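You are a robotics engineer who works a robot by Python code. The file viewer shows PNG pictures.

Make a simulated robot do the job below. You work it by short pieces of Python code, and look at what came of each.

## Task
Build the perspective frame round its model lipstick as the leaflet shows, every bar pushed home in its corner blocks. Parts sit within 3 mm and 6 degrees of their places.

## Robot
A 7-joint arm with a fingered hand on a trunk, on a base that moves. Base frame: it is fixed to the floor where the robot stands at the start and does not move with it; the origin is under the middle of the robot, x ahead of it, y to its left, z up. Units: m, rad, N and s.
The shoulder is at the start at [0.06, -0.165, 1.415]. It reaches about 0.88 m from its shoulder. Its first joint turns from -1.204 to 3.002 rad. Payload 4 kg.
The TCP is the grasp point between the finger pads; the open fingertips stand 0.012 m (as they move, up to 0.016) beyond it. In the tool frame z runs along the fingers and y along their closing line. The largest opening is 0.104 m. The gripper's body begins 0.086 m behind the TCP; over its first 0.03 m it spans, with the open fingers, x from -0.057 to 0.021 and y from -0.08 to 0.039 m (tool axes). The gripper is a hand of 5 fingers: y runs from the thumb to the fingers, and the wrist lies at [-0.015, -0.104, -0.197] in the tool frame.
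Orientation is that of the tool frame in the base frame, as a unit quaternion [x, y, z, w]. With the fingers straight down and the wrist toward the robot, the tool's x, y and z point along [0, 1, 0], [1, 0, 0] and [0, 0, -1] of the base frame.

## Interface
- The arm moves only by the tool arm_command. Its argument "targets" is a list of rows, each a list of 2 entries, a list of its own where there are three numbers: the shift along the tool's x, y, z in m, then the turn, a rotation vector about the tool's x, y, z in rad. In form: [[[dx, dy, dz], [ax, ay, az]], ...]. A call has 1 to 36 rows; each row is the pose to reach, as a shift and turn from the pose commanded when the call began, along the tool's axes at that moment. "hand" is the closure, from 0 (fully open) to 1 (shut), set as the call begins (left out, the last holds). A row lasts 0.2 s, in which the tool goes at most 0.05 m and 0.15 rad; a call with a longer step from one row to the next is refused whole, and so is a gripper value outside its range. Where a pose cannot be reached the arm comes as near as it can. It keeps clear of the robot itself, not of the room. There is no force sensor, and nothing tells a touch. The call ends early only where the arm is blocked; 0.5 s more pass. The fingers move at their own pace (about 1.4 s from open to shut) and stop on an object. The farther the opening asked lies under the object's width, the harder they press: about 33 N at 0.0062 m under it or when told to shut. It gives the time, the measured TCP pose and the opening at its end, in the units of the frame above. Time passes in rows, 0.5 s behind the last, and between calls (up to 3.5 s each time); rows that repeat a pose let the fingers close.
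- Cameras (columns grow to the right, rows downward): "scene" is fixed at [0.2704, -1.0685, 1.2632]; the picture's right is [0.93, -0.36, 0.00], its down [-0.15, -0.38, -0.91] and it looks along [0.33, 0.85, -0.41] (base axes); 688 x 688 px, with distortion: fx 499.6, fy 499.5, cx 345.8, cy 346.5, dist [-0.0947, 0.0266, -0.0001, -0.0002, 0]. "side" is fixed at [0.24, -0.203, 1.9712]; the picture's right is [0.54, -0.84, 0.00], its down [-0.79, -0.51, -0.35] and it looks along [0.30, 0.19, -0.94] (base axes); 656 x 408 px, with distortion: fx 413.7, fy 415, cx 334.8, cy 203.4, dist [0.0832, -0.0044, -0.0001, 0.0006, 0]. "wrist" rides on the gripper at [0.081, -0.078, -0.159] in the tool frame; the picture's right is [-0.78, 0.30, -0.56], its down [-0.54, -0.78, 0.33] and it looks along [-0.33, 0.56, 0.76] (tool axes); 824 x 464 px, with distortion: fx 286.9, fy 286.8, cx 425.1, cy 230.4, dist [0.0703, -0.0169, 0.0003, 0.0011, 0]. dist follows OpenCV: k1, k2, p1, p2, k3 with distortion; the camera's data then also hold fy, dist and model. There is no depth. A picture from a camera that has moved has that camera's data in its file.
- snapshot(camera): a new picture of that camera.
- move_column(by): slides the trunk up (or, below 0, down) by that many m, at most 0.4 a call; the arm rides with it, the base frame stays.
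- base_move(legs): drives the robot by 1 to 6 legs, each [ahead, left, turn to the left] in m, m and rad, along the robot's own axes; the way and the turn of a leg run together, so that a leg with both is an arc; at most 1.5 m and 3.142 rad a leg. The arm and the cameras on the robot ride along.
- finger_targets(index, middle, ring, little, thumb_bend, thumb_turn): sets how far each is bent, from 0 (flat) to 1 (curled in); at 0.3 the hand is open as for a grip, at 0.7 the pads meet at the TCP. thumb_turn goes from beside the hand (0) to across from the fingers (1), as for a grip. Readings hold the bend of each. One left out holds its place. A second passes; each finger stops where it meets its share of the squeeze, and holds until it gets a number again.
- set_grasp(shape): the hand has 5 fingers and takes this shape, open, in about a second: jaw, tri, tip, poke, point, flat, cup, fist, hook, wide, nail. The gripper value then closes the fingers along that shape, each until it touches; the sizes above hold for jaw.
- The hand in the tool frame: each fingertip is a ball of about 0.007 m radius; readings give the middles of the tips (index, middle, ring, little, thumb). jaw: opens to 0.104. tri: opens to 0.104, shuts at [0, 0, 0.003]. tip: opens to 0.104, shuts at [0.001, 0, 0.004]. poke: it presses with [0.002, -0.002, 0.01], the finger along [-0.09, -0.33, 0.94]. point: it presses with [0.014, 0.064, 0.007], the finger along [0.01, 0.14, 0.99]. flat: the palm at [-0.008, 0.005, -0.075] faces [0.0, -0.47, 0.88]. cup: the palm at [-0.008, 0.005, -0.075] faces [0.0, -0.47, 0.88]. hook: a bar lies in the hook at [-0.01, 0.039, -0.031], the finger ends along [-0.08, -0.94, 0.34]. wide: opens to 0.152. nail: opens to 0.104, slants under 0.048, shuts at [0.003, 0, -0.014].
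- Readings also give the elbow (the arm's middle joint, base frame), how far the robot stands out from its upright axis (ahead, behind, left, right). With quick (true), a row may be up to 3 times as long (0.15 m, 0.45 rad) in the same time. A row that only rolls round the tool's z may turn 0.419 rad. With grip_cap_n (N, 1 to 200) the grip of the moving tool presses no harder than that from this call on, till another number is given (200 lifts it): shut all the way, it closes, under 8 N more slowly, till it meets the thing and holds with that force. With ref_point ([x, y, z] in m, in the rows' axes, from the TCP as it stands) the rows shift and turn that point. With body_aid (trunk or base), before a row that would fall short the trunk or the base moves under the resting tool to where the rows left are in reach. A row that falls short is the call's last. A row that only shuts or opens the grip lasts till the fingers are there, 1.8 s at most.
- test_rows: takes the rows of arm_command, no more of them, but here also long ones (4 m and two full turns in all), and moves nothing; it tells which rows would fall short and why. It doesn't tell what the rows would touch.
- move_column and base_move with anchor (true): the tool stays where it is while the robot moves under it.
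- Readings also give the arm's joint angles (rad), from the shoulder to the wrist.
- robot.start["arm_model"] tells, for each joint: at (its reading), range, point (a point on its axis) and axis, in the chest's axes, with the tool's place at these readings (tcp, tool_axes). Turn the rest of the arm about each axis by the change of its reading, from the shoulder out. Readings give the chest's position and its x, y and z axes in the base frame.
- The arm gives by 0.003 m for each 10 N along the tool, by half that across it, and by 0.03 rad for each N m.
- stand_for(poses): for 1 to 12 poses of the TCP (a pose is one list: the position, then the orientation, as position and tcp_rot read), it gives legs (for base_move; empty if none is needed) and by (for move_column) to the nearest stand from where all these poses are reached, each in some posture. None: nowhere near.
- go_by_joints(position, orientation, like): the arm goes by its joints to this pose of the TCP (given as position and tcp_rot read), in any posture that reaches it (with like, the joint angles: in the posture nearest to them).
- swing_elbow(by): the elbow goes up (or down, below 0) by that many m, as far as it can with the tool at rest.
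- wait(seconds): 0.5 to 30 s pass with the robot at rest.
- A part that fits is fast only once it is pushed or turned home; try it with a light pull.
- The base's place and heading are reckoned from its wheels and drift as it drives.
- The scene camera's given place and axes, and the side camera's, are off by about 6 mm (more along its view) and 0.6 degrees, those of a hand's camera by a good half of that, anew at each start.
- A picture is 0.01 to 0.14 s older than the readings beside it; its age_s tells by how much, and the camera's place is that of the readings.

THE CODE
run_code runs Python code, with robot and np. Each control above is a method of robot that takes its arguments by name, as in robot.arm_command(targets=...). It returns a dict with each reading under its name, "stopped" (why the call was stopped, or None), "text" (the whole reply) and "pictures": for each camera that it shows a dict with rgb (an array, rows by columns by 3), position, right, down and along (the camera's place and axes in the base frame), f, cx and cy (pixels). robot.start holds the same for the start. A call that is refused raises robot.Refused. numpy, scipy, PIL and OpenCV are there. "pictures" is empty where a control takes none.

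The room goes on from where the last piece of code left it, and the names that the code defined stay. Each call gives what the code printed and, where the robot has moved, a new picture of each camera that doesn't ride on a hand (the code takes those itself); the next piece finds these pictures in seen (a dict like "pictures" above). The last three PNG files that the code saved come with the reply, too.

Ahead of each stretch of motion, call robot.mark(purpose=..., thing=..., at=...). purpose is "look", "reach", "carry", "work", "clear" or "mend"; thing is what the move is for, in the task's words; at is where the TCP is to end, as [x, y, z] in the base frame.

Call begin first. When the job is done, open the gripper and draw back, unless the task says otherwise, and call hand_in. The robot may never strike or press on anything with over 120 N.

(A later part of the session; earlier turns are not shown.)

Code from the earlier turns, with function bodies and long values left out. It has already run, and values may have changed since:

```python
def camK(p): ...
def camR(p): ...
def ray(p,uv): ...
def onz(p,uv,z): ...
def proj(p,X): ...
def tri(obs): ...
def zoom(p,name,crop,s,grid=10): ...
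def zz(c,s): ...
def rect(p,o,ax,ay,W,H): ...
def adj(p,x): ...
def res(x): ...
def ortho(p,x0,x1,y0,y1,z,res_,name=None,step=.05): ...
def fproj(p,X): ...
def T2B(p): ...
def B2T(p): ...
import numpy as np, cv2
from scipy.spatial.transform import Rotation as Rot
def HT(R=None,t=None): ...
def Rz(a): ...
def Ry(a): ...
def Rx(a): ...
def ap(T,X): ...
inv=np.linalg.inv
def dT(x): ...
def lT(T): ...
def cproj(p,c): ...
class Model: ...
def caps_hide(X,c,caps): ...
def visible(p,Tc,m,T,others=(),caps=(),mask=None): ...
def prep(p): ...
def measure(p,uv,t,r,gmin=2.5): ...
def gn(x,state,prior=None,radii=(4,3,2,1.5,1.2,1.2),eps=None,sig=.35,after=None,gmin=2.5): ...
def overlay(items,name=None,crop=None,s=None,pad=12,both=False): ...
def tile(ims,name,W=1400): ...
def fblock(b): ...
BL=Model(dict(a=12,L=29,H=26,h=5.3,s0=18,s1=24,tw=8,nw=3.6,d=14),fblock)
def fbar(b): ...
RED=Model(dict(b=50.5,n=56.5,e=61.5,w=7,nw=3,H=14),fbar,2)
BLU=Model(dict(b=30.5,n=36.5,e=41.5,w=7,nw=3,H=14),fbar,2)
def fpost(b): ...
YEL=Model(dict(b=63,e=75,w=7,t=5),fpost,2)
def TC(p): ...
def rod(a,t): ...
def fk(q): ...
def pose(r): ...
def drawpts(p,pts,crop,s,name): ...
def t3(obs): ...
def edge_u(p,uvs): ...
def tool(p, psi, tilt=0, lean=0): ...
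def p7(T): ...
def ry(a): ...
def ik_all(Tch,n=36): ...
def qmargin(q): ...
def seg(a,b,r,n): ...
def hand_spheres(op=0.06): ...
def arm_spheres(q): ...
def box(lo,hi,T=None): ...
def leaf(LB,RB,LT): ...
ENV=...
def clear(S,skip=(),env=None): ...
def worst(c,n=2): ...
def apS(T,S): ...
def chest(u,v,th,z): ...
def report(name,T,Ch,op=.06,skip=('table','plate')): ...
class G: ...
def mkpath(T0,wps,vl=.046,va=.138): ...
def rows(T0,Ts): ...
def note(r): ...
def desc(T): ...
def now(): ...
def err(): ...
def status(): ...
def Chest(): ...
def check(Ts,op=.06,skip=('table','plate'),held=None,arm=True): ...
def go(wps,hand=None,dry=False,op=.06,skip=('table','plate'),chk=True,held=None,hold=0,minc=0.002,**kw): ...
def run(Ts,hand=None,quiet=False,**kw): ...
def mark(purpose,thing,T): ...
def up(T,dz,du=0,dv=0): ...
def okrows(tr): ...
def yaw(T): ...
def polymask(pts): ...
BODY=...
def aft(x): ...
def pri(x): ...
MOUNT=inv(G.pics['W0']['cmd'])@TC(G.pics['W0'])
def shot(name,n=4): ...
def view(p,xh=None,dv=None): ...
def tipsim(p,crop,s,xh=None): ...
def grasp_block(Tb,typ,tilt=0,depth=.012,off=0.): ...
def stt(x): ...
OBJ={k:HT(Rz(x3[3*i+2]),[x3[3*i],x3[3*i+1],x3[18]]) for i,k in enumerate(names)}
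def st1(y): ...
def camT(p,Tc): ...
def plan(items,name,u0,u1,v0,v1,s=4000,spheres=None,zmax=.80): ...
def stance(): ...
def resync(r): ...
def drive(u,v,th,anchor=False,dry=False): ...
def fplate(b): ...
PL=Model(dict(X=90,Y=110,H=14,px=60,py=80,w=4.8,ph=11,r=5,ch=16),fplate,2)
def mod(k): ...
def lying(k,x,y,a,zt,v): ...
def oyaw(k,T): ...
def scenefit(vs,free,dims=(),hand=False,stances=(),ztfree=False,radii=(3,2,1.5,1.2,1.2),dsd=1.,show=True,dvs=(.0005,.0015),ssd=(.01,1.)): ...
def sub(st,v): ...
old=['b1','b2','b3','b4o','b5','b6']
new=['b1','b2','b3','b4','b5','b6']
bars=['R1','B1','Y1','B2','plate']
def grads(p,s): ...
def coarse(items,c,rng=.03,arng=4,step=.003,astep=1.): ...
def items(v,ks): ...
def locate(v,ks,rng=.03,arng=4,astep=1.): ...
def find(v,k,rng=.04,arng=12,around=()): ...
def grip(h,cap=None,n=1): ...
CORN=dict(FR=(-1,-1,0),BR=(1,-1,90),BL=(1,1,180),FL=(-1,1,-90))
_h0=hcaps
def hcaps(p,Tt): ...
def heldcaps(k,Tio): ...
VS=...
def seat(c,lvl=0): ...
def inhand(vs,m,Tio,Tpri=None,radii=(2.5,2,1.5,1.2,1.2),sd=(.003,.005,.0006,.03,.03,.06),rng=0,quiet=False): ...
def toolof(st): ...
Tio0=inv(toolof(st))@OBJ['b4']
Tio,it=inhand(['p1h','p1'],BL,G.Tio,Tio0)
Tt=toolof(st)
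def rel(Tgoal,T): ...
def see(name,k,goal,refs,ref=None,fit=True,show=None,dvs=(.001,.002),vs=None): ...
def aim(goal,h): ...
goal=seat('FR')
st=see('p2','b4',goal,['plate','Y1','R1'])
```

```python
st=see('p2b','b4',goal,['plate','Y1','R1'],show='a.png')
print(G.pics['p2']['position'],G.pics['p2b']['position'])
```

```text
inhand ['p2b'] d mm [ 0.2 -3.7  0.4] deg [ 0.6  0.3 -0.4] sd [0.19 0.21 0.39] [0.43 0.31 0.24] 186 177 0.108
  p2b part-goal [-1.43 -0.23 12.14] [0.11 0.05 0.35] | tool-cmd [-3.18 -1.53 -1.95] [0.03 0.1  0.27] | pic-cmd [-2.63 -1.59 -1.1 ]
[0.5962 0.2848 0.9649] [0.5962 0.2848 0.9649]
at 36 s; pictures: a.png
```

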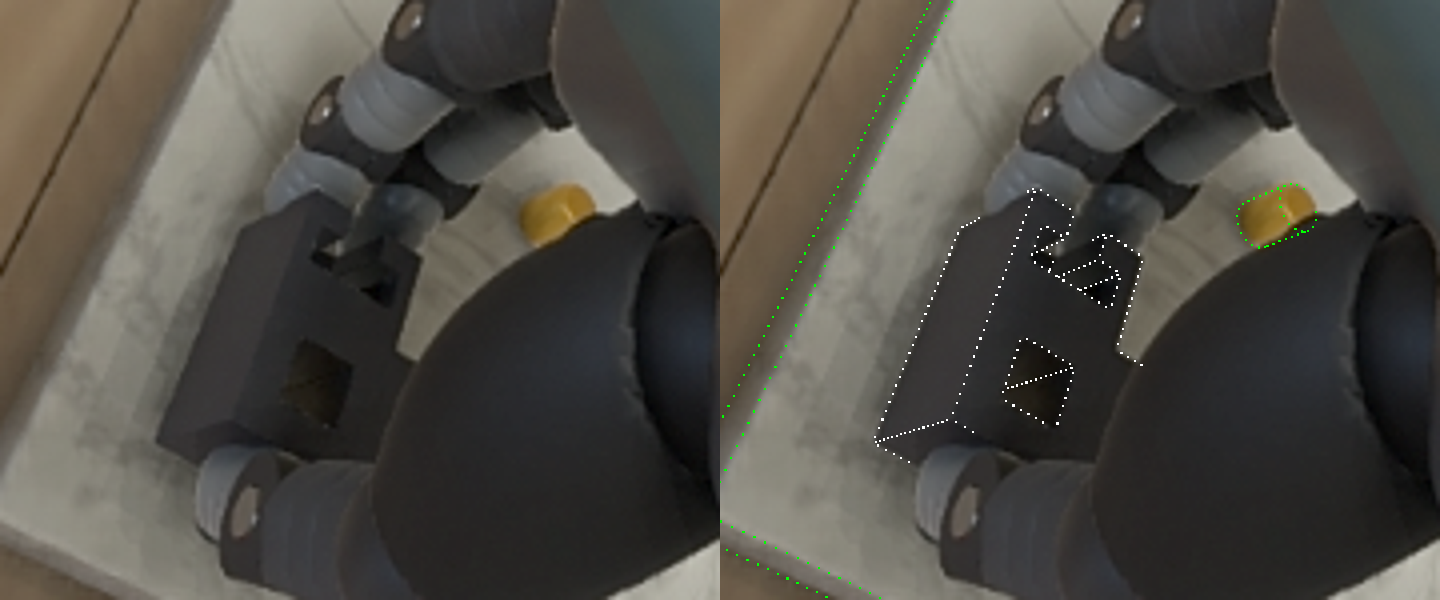

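```python
mark('work','corner block',goal@inv(G.Tio))
go([(aim(goal,.012),0,.2)],chk=False)
st=see('p3','b4',goal,['plate','Y1','R1'])
if np.hypot(*G.off[0][:2])<.45:
    go([(aim(goal,.006),0,.08)],chk=False)
    st=see('p4','b4',goal,['plate','Y1','R1'])
```

```text
t36.4 [ 0.4086 -0.2077  0.8069] psi 87.9 tilt 0.1 lean -0.7 | err mm [-1.4 -0.8 -1.3] deg [0.31 0.22 0.03] | w 0.0321 q [ 0.06  1.25 -0.44  1.21  2.05 -0.73 -1.19] elb [ 0.2  -0.5   1.15] zc 1.266 
  inhand ['p3'] d mm [ 0.2 -3.7  0.5] deg [ 0.5  0.2 -0.4] sd [0.19 0.2  0.38] [0.43 0.3  0.24] 194 179 0.119
  p3 part-goal [ 0.88  0.35 12.75] [ 0.2   0.07 -0.19] | tool-cmd [-2.26 -1.27 -1.13] [0.18 0.21 0.1 ] | pic-cmd [-1.52 -0.9  -1.31]
at 36 s; pictures: scene, side
```

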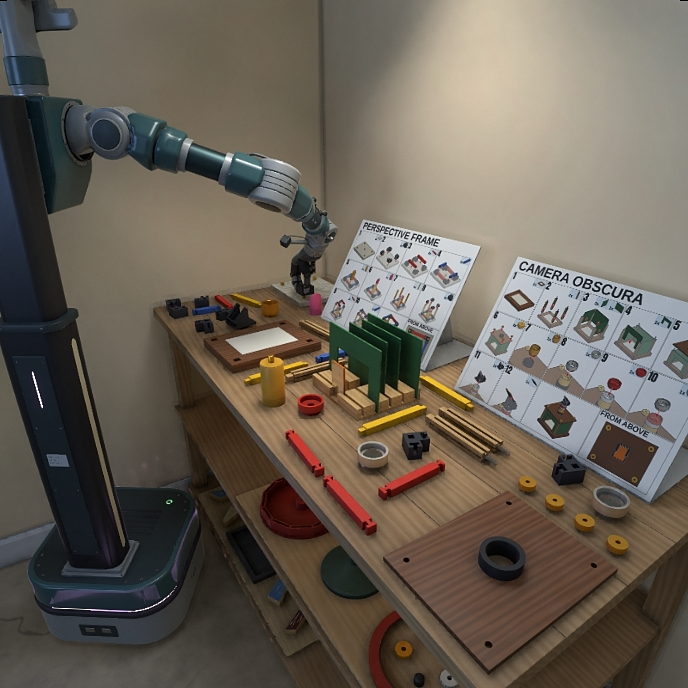

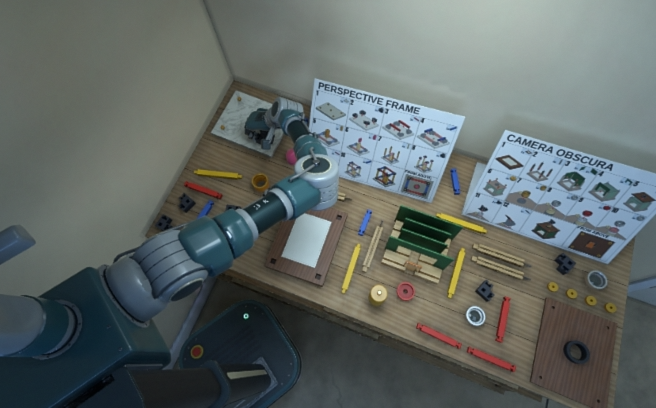

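```python
A=aim(goal,.012); Bq=aim(goal,.006); A[:2,3]-=.0001; 
run([A,up(A,-.001),up(A,-.0025),up(A,-.004),up(A,-.0053),up(A,-.006)])
st=see('p4','b4',goal,['plate','Y1','R1'])
```

```text
t38.4 [ 0.4088 -0.2078  0.8006] psi 87.9 tilt 0.5 lean -0.4 | err mm [-0.1 -0.5 -0.8] deg [ 0.23 -0.13 -0.16] | w 0.0317 q [ 0.06  1.24 -0.44  1.21  2.04 -0.72 -1.2 ] elb [ 0.19 -0.5   1.15] zc 1.266 
  inhand ['p4'] d mm [ 0.5 -3.7  0.4] deg [ 0.5 -0.3  0.1] sd [0.18 0.21 0.39] [0.45 0.29 0.24] 190 170 0.121
  p4 part-goal [-0.46 -0.41  5.99] [-0.13 -0.81 -0.64] | tool-cmd [-2.51 -1.52 -1.17] [ 0.09 -0.1  -0.06] | pic-cmd [-1.98 -1.88 -1.87]
at 38 s; pictures: scene, side
```

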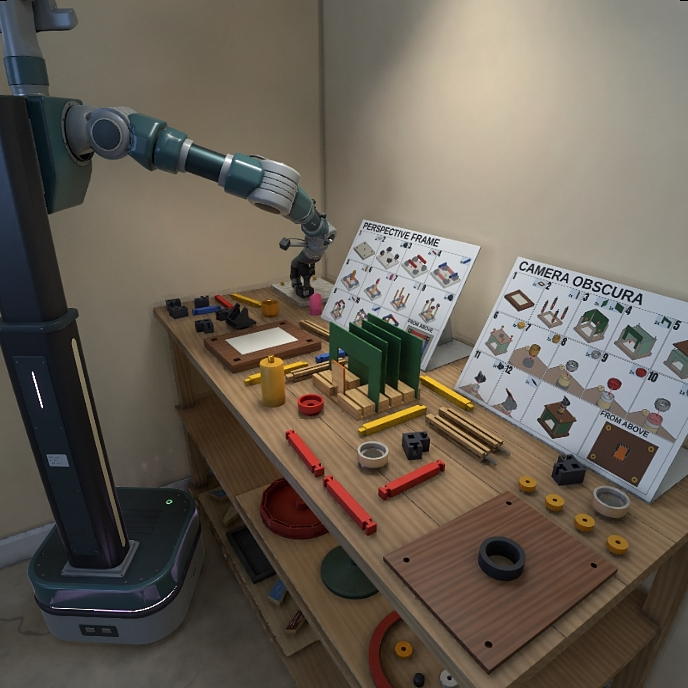

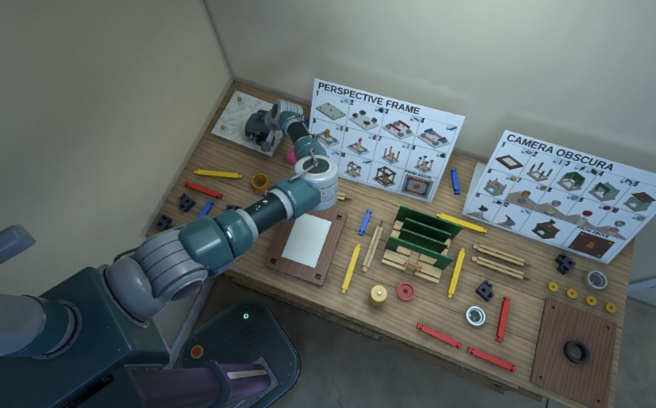

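```python
A=now()
run([up(A,-d) for d in(.002,.004,.006,.008,.0095,.0105)])
G.sd=(.003,.005,.002,.04,.04,.06)
st=see('p5','b4',goal,['plate','Y1','R1'],show='a.png')
```

```text
t39.8 [ 0.4076 -0.2084  0.7944] psi 87.9 tilt 0.5 lean -0.5 | err mm [-1.4 -1.1  3.5] deg [ 0.34 -0.15 -0.16] | w 0.0320 q [ 0.07  1.21 -0.44  1.18  2.03 -0.73 -1.21] elb [ 0.2  -0.49  1.14] zc 1.265 
  inhand ['p5'] d mm [ 0.4 -3.5  0.1] deg [0.9 0.6 0.2] sd [0.23 0.25 0.49] [0.48 0.3  0.25] 181 161 0.088
  p5 part-goal [-0.28 -0.15  0.44] [-0.44  0.12 -0.77] | tool-cmd [-2.15 -1.3   3.44] [ 0.15 -0.09 -0.06] | pic-cmd [-2.3  -1.3   3.21]
at 40 s; pictures: scene, side, a.png
```

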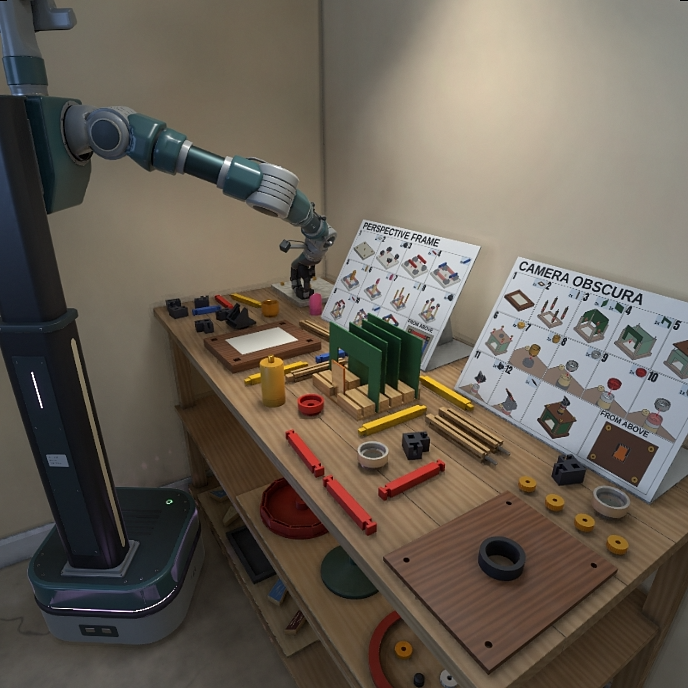

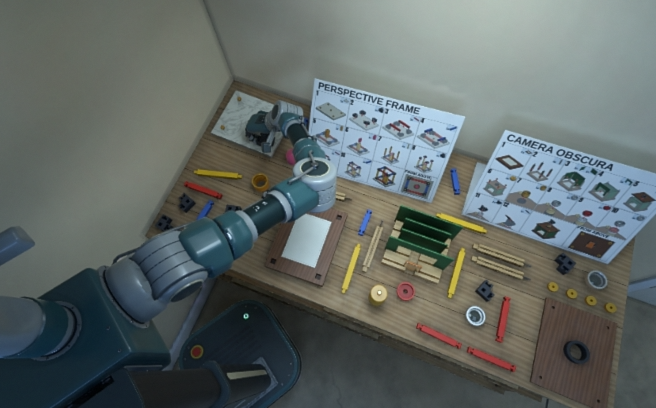

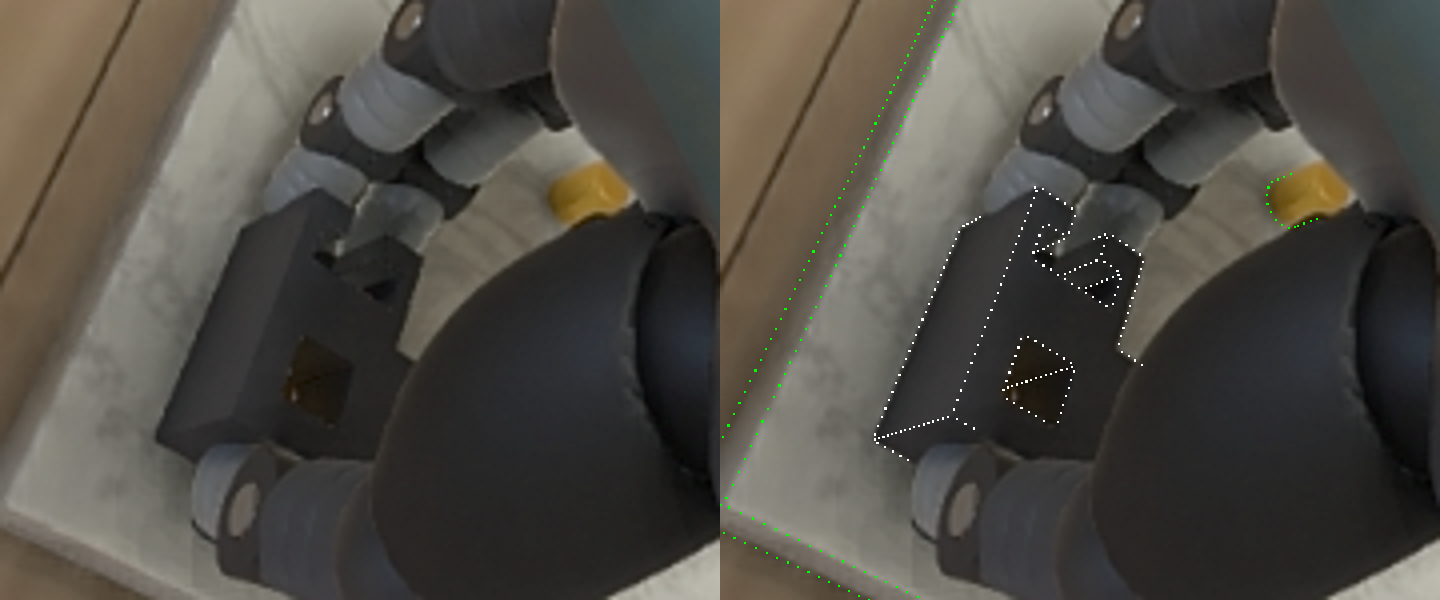

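```python
A=now()
run([up(A,d) for d in(.002,.004,.0055,.0061)])
st=see('p6','b4',goal,['plate','Y1','R1'])
```

```text
t41.0 [ 0.4082 -0.2084  0.7958] psi 88.0 tilt 0.3 lean -0.2 | err mm [-0.7 -1.  -1.2] deg [ 0.03  0.12 -0.05] | w 0.0316 q [ 0.06  1.22 -0.44  1.19  2.03 -0.73 -1.2 ] elb [ 0.2  -0.5   1.14] zc 1.265 
  inhand ['p6'] d mm [ 0.1 -3.5  0.8] deg [ 0.5  0.3 -0.2] sd [0.23 0.25 0.49] [0.49 0.31 0.25] 189 168 0.112
  p6 part-goal [-0.3  -0.13  0.97] [-0.2  -0.08 -0.29] | tool-cmd [-2.53 -1.37 -1.46] [0.   0.1  0.05] | pic-cmd [-1.64 -1.29 -2.22]
at 41 s; pictures: scene, side
```

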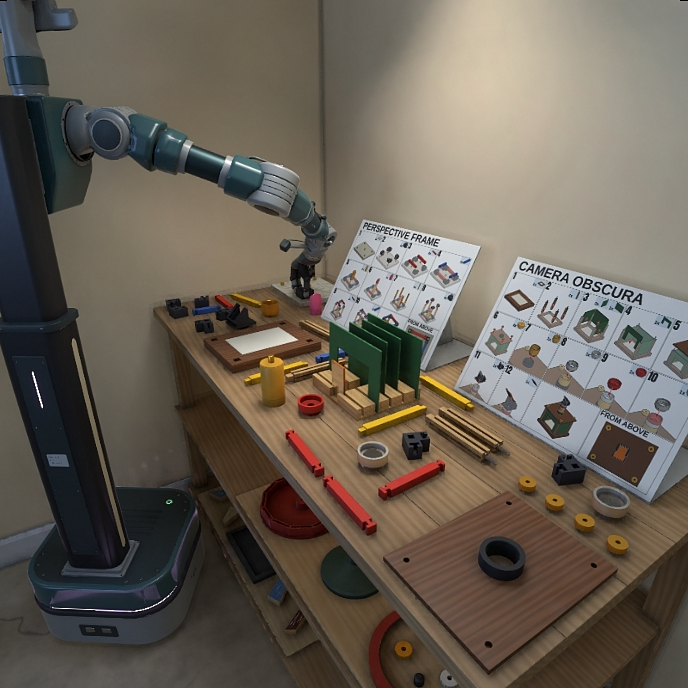

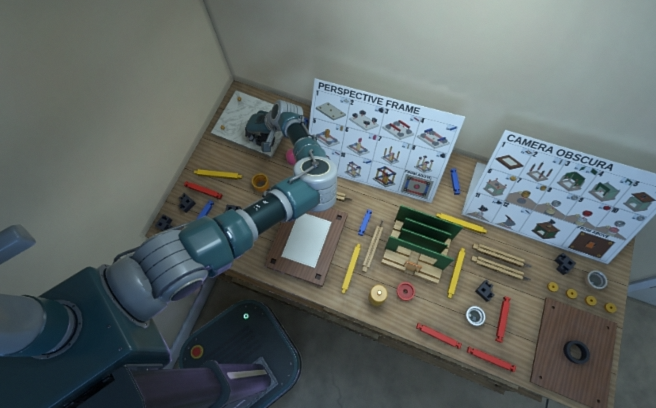

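```python
A=now()
run([up(A,d) for d in(.001,.0016)])
st=see('p7','b4',goal,['plate','Y1','R1'])
```

```text
t41.7 [ 0.4087 -0.2083  0.7989] psi 87.9 tilt 0.3 lean -0.2 | err mm [-0.2 -1.   0.3] deg [ 0.03  0.12 -0.16] | w 0.0316 q [ 0.06  1.23 -0.44  1.2   2.03 -0.73 -1.2 ] elb [ 0.19 -0.5   1.14] zc 1.265 
  inhand ['p7'] d mm [ 0.3 -3.5  0.8] deg [0.5 0.4 0.2] sd [0.22 0.24 0.48] [0.45 0.3  0.24] 190 175 0.099
  p7 part-goal [-0.28 -0.12  4.06] [-0.17  0.04 -0.7 ] | tool-cmd [-2.21 -1.36  0.01] [ 0.01  0.08 -0.01] | pic-cmd [-0.74 -1.28 -0.42]
at 42 s; pictures: scene, side
```

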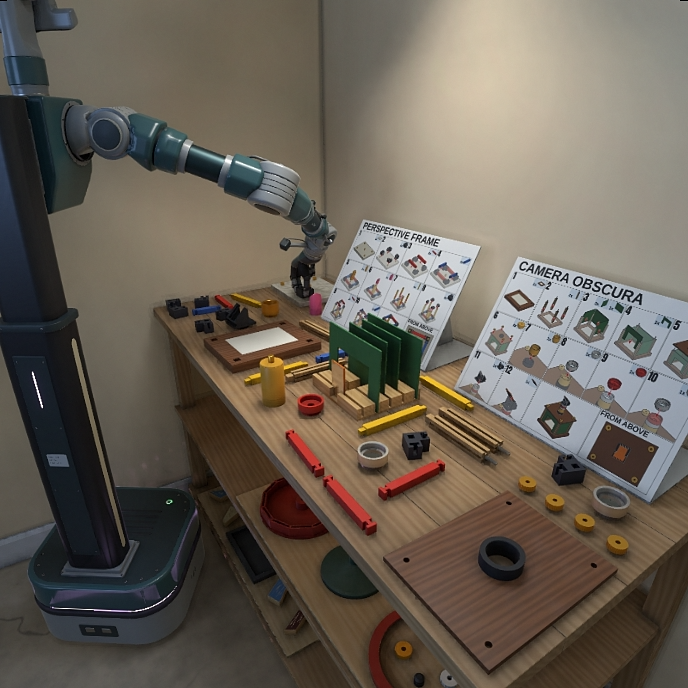

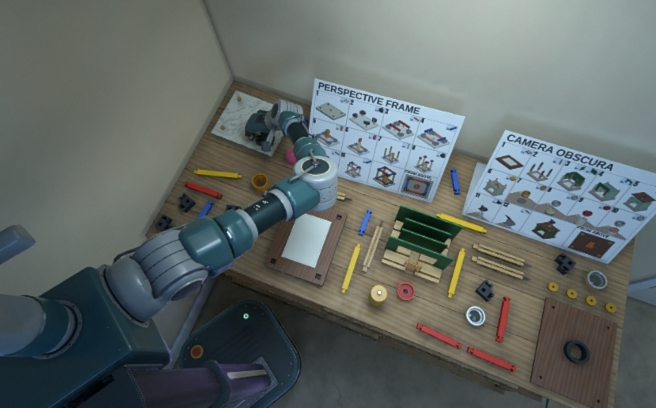

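```python
A=now(); mark('work','corner block',goal@inv(G.Tio))
run([up(A,d) for d in(.002,.005,.007,.008)])
st=see('p8','b4',goal,['plate','Y1','R1'])
A=up(now(),0,.0002,.0001)
run([up(A,-d) for d in(.001,.003,.006,.009,.011,.0125,.0135)])
st=see('p9','b4',goal,['plate','Y1','R1'])
```

```text
t42.8 [ 0.4092 -0.2089  0.8066] psi 87.9 tilt 0.3 lean -0.2 | err mm [ 0.3 -1.6  0. ] deg [ 0.03  0.12 -0.16] | w 0.0316 q [ 0.06  1.24 -0.43  1.21  2.04 -0.73 -1.19] elb [ 0.2  -0.5   1.15] zc 1.265 
  inhand ['p8'] d mm [ 0.1 -3.5  0.7] deg [ 0.8  0.9 -1.4] sd [0.22 0.25 0.48] [0.47 0.3  0.25] 192 182 0.108
  p8 part-goal [ 1.   -0.71 11.13] [-0.41  0.52  0.88] | tool-cmd [-1.19 -1.88 -0.99] [-0.    0.08 -0.03] | pic-cmd [-1.23 -1.85  0.02]
t44.3 [ 0.4086 -0.2079  0.7943] psi 88.0 tilt 0.4 lean -0.2 | err mm [-0.5 -0.7  1.2] deg [ 0.01  0.01 -0.05] | w 0.0318 q [ 0.07  1.21 -0.44  1.18  2.02 -0.73 -1.2 ] elb [ 0.19 -0.5   1.14] zc 1.266 
  inhand ['p9'] d mm [ 0.3 -3.6  0.5] deg [0.7 0.5 0.4] sd [0.22 0.24 0.48] [0.45 0.3  0.22] 200 175 0.103
  p9 part-goal [-0.18  0.23  0.49] [-0.38  0.13 -0.96] | tool-cmd [-2.23 -1.02  1.59] [ 0.02  0.02 -0.03] | pic-cmd [-1.85 -1.51  1.34]
at 44 s; pictures: scene, side
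```

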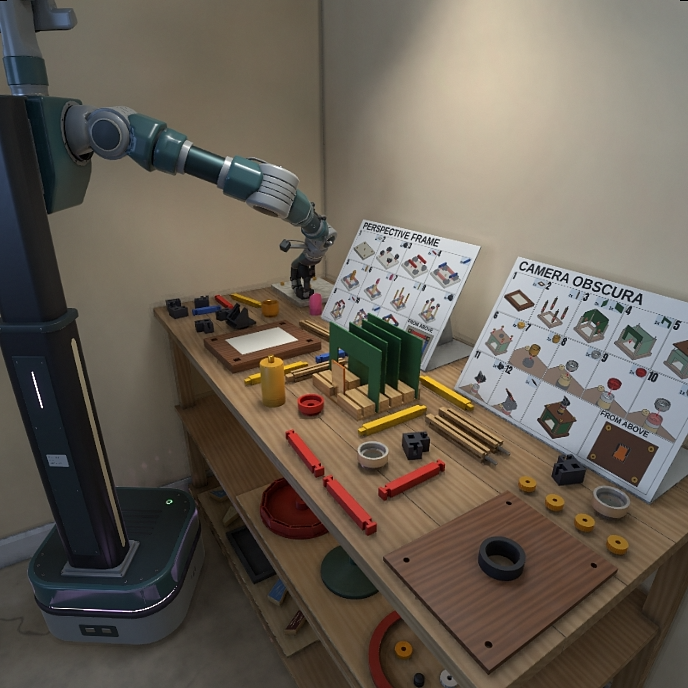

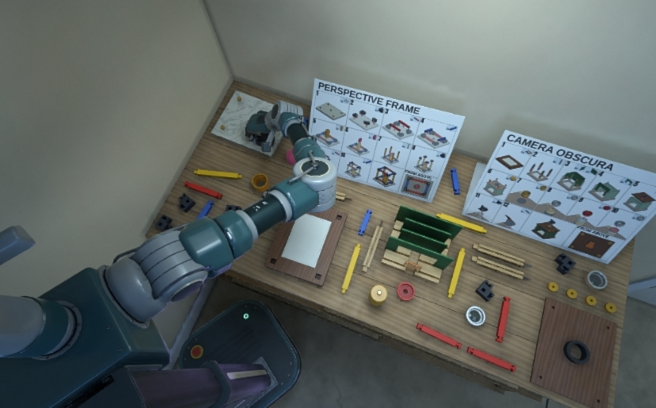

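```python
A=now()
run([up(A,-d) for d in(.002,.004,.006)])
st=see('p10','b4',goal,['plate','Y1','R1'])
if abs(G.off[0][2])<1:
    A=now(); run([up(A,d) for d in(.003,.006,.008,.0095,.0102)])
    st=see('p11','b4',goal,['plate','Y1','R1'])
```

```text
t45.1 [ 0.4075 -0.2074  0.7928] psi 87.9 tilt 0.6 lean -0.4 | err mm [-1.6 -0.2  5.7] deg [ 0.21 -0.25 -0.16] | w 0.0322 q [ 0.08  1.2  -0.44  1.17  2.01 -0.74 -1.21] elb [ 0.19 -0.5   1.13] zc 1.265 
  inhand ['p10'] d mm [ 0.5 -3.7 -0.3] deg [0.7 0.6 0.4] sd [0.23 0.25 0.49] [0.46 0.3  0.23] 198 182 0.117
  p10 part-goal [-0.14  0.24  0.41] [-0.28 -0.02 -0.98] | tool-cmd [-2.1  -0.88  6.79] [ 0.07 -0.13 -0.09] | pic-cmd [-1.54 -1.95  7.09]
t46.4 [ 0.4078 -0.2079  0.7974] psi 87.9 tilt 0.3 lean -0.2 | err mm [-1.3 -0.6  0.1] deg [ 0.03  0.12 -0.16] | w 0.0322 q [ 0.06  1.22 -0.43  1.19  2.02 -0.73 -1.2 ] elb [ 0.2  -0.5   1.14] zc 1.265 
  inhand ['p11'] d mm [ 0.3 -3.8  0.5] deg [0.6 0.1 0.5] sd [0.23 0.25 0.48] [0.46 0.3  0.22] 203 188 0.109
  p11 part-goal [-0.25 -0.12  2.32] [-0.28 -0.3  -1.02] | tool-cmd [-2.49 -1.21 -0.72] [-0.02  0.09 -0.02] | pic-cmd [-1.64 -1.63 -1.61]
at 46 s; pictures: scene, side
```

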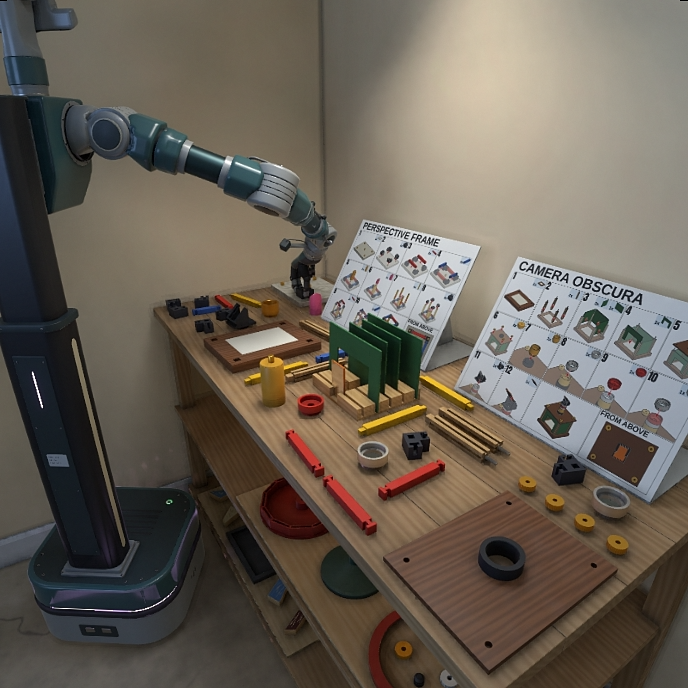

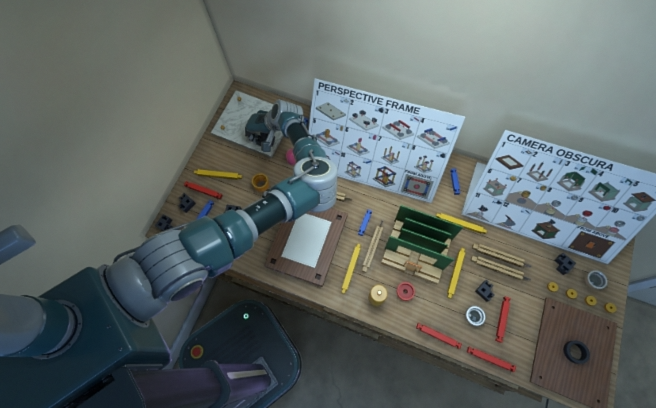

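```python
for v in('p5','p6','p7','p9','p10','p11'):
    Tio,_=inhand(v,BL,G.Tio,G.Tpri,sd=G.sd,quiet=True); out=[]
    for refs in(['plate'],['Y1','R1']):
        st,_=scenefit({v:refs},[],dvs=(.004,.01),radii=(3,2,1.5,1.2,1.2),show=False); out.append(rel(goal@HT(None,G.ref),toolof(st)@Tio@HT(None,G.ref)))
    print(v,out)
tile([zoom(G.pics[v],'a.png',(320,230,450,370),5,0) for v in('p10','p11')],'a.png')
```

```text
p5 [(array([-0.7 , -0.39,  1.94]), array([-0.81,  0.58, -0.79])), (array([-0.19, -0.38,  1.16]), array([-0.46, -0.02, -0.77]))]
p6 [(array([-0.72, -0.36,  2.49]), array([-0.58,  0.4 , -0.3 ])), (array([-0.19, -0.44,  1.8 ]), array([-0.2 , -0.24, -0.29]))]
p7 [(array([-0.61, -0.3 ,  5.38]), array([-0.51,  0.45, -0.72])), (array([-0.21, -0.4 ,  4.71]), array([-0.16, -0.09, -0.72]))]
p9 [(array([-0.54,  0.03,  1.84]), array([-0.71,  0.56, -0.97])), (array([-0.09, -0.01,  1.03]), array([-0.37,  0.02, -0.97]))]
p10 [(array([-0.49,  0.02,  1.71]), array([-0.6 ,  0.4 , -0.97])), (array([-0.03, -0.  ,  1.13]), array([-0.28, -0.16, -0.98]))]
p11 [(array([-0.64, -0.31,  3.74]), array([-0.64,  0.14, -1.05])), (array([-0.14, -0.39,  2.99]), array([-0.3 , -0.41, -1.02]))]
at 46 s; pictures: a.png
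```

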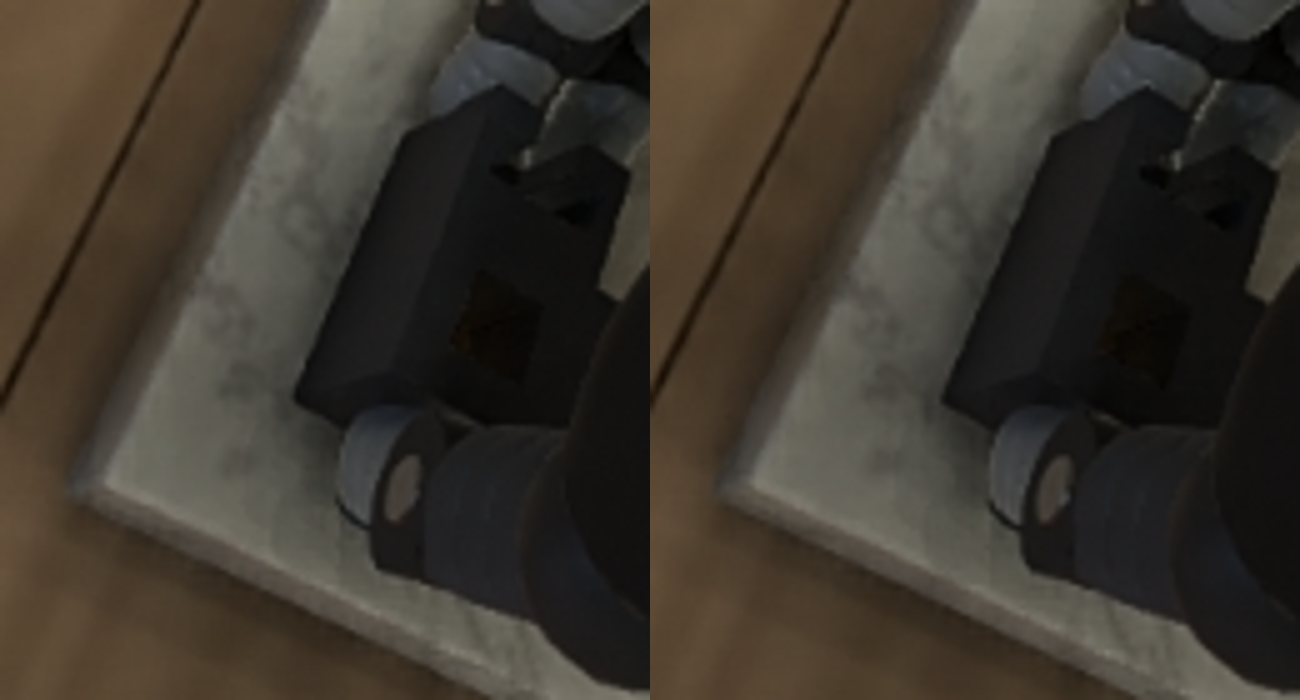

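```python
A=aim(goal,.002)
run([A,up(A,-.002),up(A,-.0035)])
def hv(w): return float(np.clip(1-w/.104,0,1))
OBJ['b4']=seat('FR'); DONE=['b4']
mark('clear','corner block',up(now(),.06))
run([up(now(),.0015)]*3,hand=hv(.058))
Tg=grasp_block(OBJ['b5'],270)@HT(None,[0,.0025,0]); print(desc(Tg))
mark('reach','corner block',Tg)
Ts=go([(up(now(),.065),.03,.7),(up(Tg,.075),0,1)],dry=True)
plan([(mod(k),OBJ[k],(70,70,70)) for k in OBJ if k[0] in'bBR' and k!='b4o'],'a.png',0,.25,-.36,0,2500,apS(Tg,hand_spheres(.06)),.82)
shot('p12'); st,_=scenefit({'p12':['plate','Y1','R1','b4']},['b4'],dvs=(.001,.002)); print(rel(seat('FR'),OBJ['b4']))
```

```text
t47.1 [ 0.4076 -0.2075  0.7953] psi 89.0 tilt -0.1 lean -0.4 | err mm [-1.7 -0.3  1.8] deg [-0.1   0.15 -0.14] | w 0.0322 q [ 0.08  1.2  -0.43  1.17  2.02 -0.76 -1.23] elb [ 0.2  -0.5   1.14] zc 1.265 
t48.2 [ 0.4075 -0.208   0.7935] psi 89.0 tilt -0.2 lean -0.4 | err mm [-1.8 -0.8 -1.5] deg [-0.09  0.26 -0.14] | w 0.0530 q [ 0.08  1.2  -0.43  1.16  2.03 -0.76 -1.23] elb [ 0.2  -0.49  1.14] zc 1.265 
[ 0.085  -0.2703  0.7765] psi 83.1 tilt -0.0 lean -0.0
  rows 11 hand [('holder', 0.019), ('cup', 0.042), ('tip', 0.045)] arm [('leaf1', 0.034), ('tip', 0.131)] qmargin 0.04 D 0.274..0.567 qend [-0.2  1.8 -1.2  2.4  2.4  0.5 -1.3]
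  test: every row is in reach
fingertips at the last pose, as now bent (base frame): [[0.349, 0.278, 0.847], [0.365, 0.28, 0.847], [0.386, 0.242, 0.913], [0.398, 0.241, 0.919], [0.365, 0.208, 0.848]]
{'n': 786, 'N': 1142, 'inl': 603, 'med': 0.185}
   b4 [ 0.4074 -0.2196  1.8931] 
   p12 [ 0.9 -0.4 -1.2  2.9  0.1 -0.7]
(array([  0.96,   0.19, -17.58]), array([0.  , 0.  , 3.72]))
at 48 s; pictures: scene, side, a.png
```

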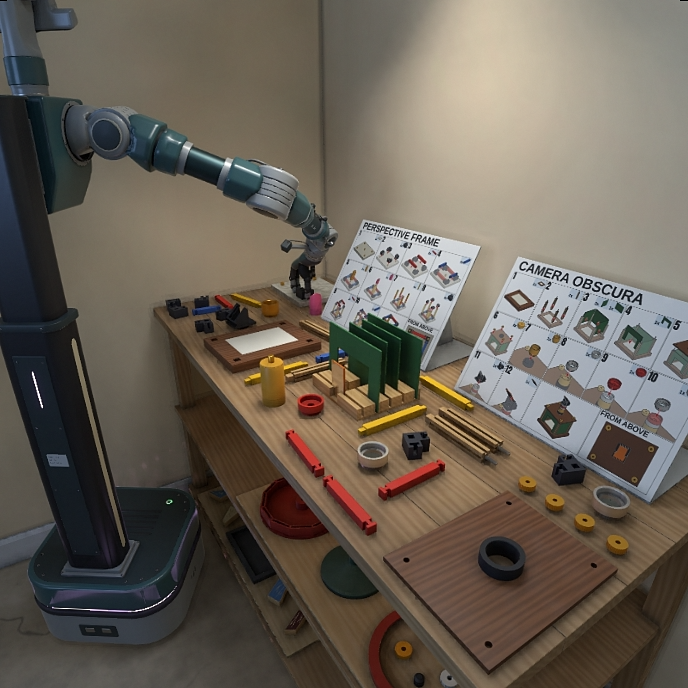

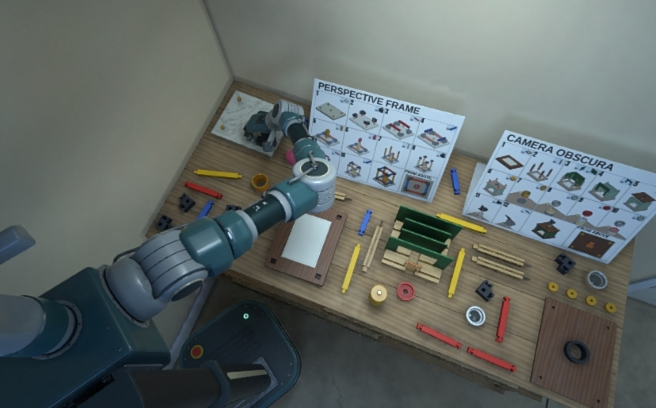

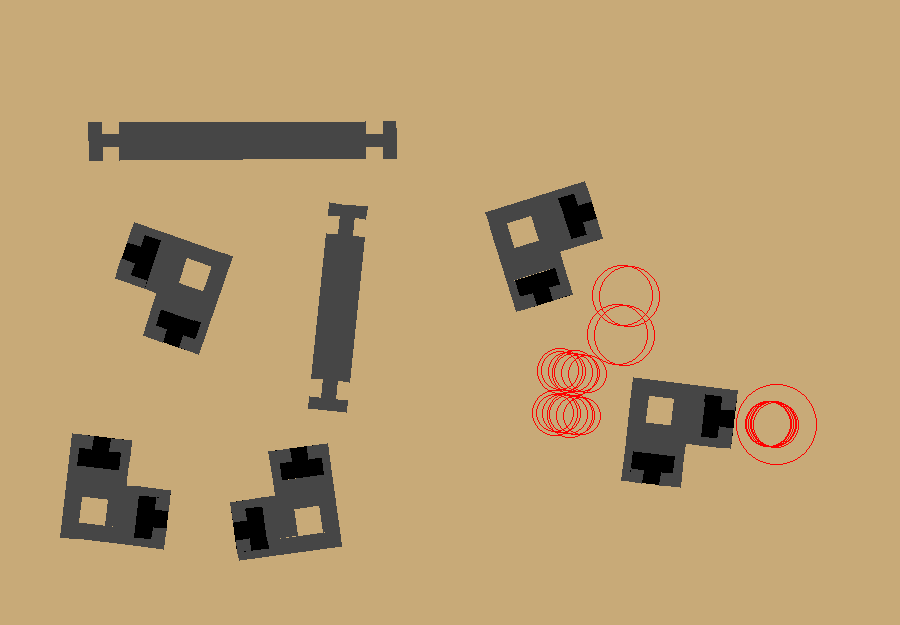

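```python
OBJ['b4']=seat('FR')
_lying=lying
def lying(k,x,y,a,zt,v):
    if k in DONE:
        T=OBJ[k].copy(); T[:3,:3]=Rz(a-oyaw(k,T))@T[:3,:3]; T[:2,3]=x,y; return T
    return _lying(k,x,y,a,zt,v)
def oyaw(k,T): return np.degrees(np.arctan2(T[1,2],T[0,2])) if k[0]=='Y' and k not in DONE else yaw(T)
class PModel(Model):
    def build(s):
        Model.build(s); k=(s.S@s.v)[:,2]>-.0005; s.S,s.D=s.S[k],s.D[k]
PL.__class__=PModel; PL.build()
del OBJ['b4o']
def envparts(skip=()):
    for k in list(ENV):
        if k.startswith('o_'): del ENV[k]
    for k,T in OBJ.items():
        if k in skip or k=='plate': continue
        m=mod(k)
        if k[0]=='b': ENV['o_'+k]=box([-.012,-.012,-.026],[.03,.012,0],T); ENV['o_'+k+'y']=box([-.012,-.012,-.026],[.012,.03,0],T)
        elif len(m.boxes): ENV['o_'+k]=box(m.boxes[:,0].min(0),m.boxes[:,1].max(0),T)
envparts(['b5','b4'])
Tg=grasp_block(OBJ['b5'],270,28)@HT(None,[0,.0025,0]); print(desc(Tg))
mark('reach','corner block',Tg)
G.off0=np.array([-.002,-.0013,-.001])
def cm(T): return HT(None,-G.off0*.5)@T
Ts=go([(up(now(),.07),.03,.7),(cm(up(Tg,.075)),.03,1),(cm(up(Tg,.03)),.01,.6),(cm(Tg),0,.25)],hand=hv(.06),hold=1)
def atgrasp(v,k,Tgf,around,rng=.04,show=True):
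    p=shot(v); T0_=OBJ[k].copy(); st=find(v,k,rng,9,around); G.Tt=toolof(st); Tg=Tgf(OBJ[k]); G.Tg=Tg
    print('  moved',*rel(T0_,OBJ[k]),'tool-cmd',rel(now(),G.Tt)[0],'to go (tool)',np.round(lT(inv(G.Tt)@Tg)[:3]*1000,1),np.round(np.degrees(lT(inv(G.Tt)@Tg)[3:]),1))
    if show: overlay(st[:1],'a.png',s=4,pad=25,both=True)
    return st
st=atgrasp('g3','b5',lambda T:grasp_block(T,270,28)@HT(None,[0,.0025,0]),['b1','b2','b3','b6','B1','R1'])
```

```text
[ 0.0832 -0.2701  0.776 ] psi 83.1 tilt 28.0 lean -0.0
  rows 16 hand [('holder', 0.022), ('o_b6', 0.023), ('o_b6y', 0.041)] arm [('leaf1', 0.034), ('wood', 0.122)] qmargin 0.02 D 0.249..0.567 qend [-0.6  1.2 -0.8  2.3  2.4  1.  -2. ]
t52.1 [ 0.0839 -0.2714  0.7772] psi 83.3 tilt 27.8 lean -0.4 | err mm [-0.2 -1.9  0.7] deg [0.42 0.11 0.16] | w 0.0586 q [-0.45  1.26 -0.97  2.26  2.36  1.07 -1.93] elb [ 0.16 -0.55  1.15] zc 1.266 
  coarse [ 0.0009 -0.0024  0.4   ] score 0.54
{'n': 1514, 'N': 1923, 'inl': 1376, 'med': 0.148}
   b5 [  0.0859  -0.2645 173.089 ] 
   g3 [ 1.1  1.6 -0.4  1.5  2.3 -0.6]
  moved [ 0.11 -0.61  0.  ] [ 0.    0.   -0.01] tool-cmd [-2.62 -1.36  0.02] to go (tool) [-1.3  0.3  1.3] [ 0.3 -0.3  0. ]
at 52 s; pictures: scene, side, a.png
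```

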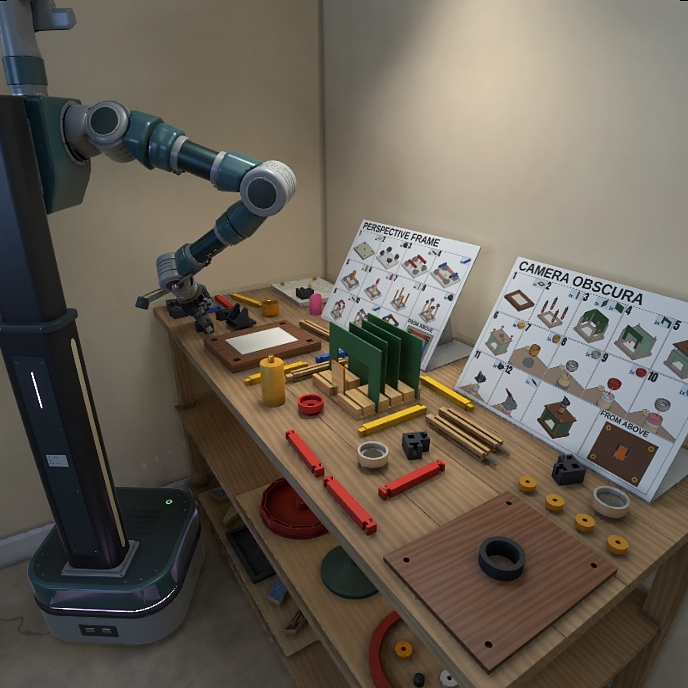

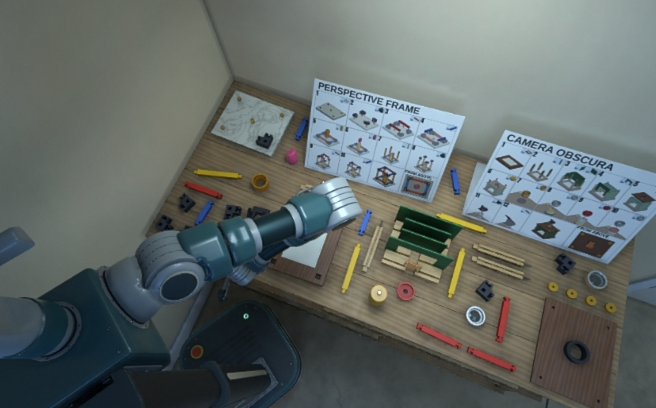

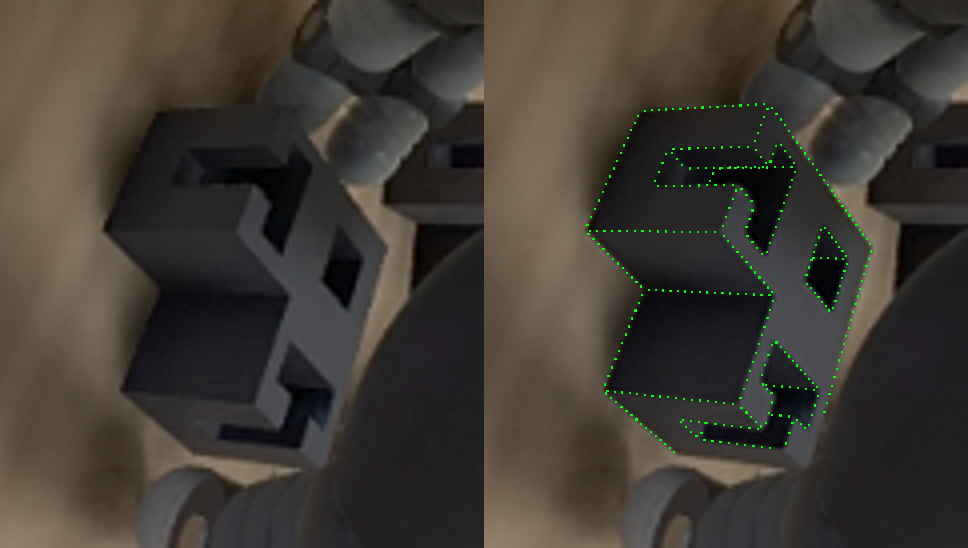

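```python
def shift_to(Tw):
    N=now(); return HT(Tw[:3,:3]@G.Tt[:3,:3].T@N[:3,:3],Tw[:3,3]-G.Tt[:3,3]+N[:3,3])
def close(v,k,cap=25,thr=.0012,rng=.004):
    d=lT(inv(G.Tt)@G.Tg)
    if np.linalg.norm(d[:3])>thr or np.linalg.norm(d[3:])>.02:
        go([(shift_to(G.Tg),0,.2)],chk=False,quiet=True); corr=True
    else: corr=False
    grip(1,cap); p=shot(v); G.Tpri=inv(G.Tg if corr else G.Tt)@OBJ[k]; G.sd=(.003,.005,.001 if corr else .0006,.03,.03,.06)
    G.Tio,it=inhand(v,mod(k),G.Tpri,G.Tpri,sd=G.sd,rng=rng); return it
def heldsph(k):
    S=[]
    if k[0]=='b':
        for z in(-.007,-.019): S+=seg([0,0,z],[.02,0,z],.012,3)+seg([0,0,z],[0,.02,z],.012,3)
    elif k[0] in'RB': e=mod(k).par()['e']/1000-.006; S=seg([-e,0,-.008],[e,0,-.008],.0085,12)
    elif k[0]=='Y': S=seg([0,0,-.068],[0,0,.068],.009,16)
    elif k[0]=='c': S=seg([0,0,-.065],[0,0,-.015],.023,5)
    else: S=seg([0,0,-.045],[0,0,-.015],.017,4)
    return apS(G.Tio,np.array(S))
it=close('g3c','b5')
goal=seat('BL'); Tp=cm(goal@inv(G.Tio)); print(desc(Tp)); envparts(['b5'])
mark('carry','corner block',Tp); N=now()
wp=[(up(N,.045,.004),.02,.7),(up(N,.085,.07,.04),.05,1),(up(Tp,.055,-.02,-.01),.04,1),(up(Tp,.025),.008,.4),(up(Tp,.0145),0,.15)]
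go(wp,op=.042,held=heldsph('b'),hold=1)
G.ref=[0,0,-.026]
st=see('q1','b5',goal,['plate','b4'],show='a.png')
```

```text
t54.3 [ 0.0858 -0.2705  0.776 ] psi 83.2 tilt 28.2 lean -0.4 | err mm [-0.1 -1.1  0. ] deg [0.64 0.05 0.19] | w 0.0396 q [-0.44  1.26 -0.97  2.26  2.36  1.07 -1.94] elb [ 0.16 -0.56  1.15] zc 1.266 
  tips [[9.6, 25.8, 4.9], [-7.9, 25.3, 3.8], [0.1, -30.5, 1.7]] [0.56, 0.56, 0.95, 0.96, 0.53, 1.0]
  coarse [ 0.0001 -0.0005 -0.4   ] score 0.48
  inhand ['g3c'] d mm [ 0.3 -0.4 -0.2] deg [-0.2  0.1 -0.7] sd [0.15 0.18 0.31] [0.26 0.21 0.19] 310 289 0.118
[ 0.5305 -0.0697  0.7941] psi 87.4 tilt 28.1 lean -0.2
  rows 18 hand [('holder', 0.016), ('o_b6', 0.025), ('wallL', 0.037)] arm [('wallB', 0.12), ('leaf1', 0.124)] qmargin 0.04 D 0.269..0.623 qend [ 0.5  0.8 -0.2  0.8  1.2 -0.7 -1.3]
Traceback (most recent call last):
  File "code48", line 24, in <module>
    go(wp,op=.042,held=heldsph('b'),hold=1)
    ~~^^^^^^^^^^^^^^^^^^^^^^^^^^^^^^^^^^^^^
RuntimeError: would fall short: row 11, 12, 13, 14, 15, 16, 17, 18 (row 11: joint 1 at its end (1 is at the shoulder); short by 0.045 m and 0.0 rad; another posture of the arm reaches the last pose; with body_aid the robot looks for a place from which the rows are in reach)
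fingertips at the last pose, as now bent (base frame): [[0.738, 0.566, 0.801], [0.753, 0.568, 0.809], [0.746, 0.534, 0.869], [0.753, 0.535, 0.881], [0.756, 0.512, 0.806]]
at 54 s; pictures: scene, side
```

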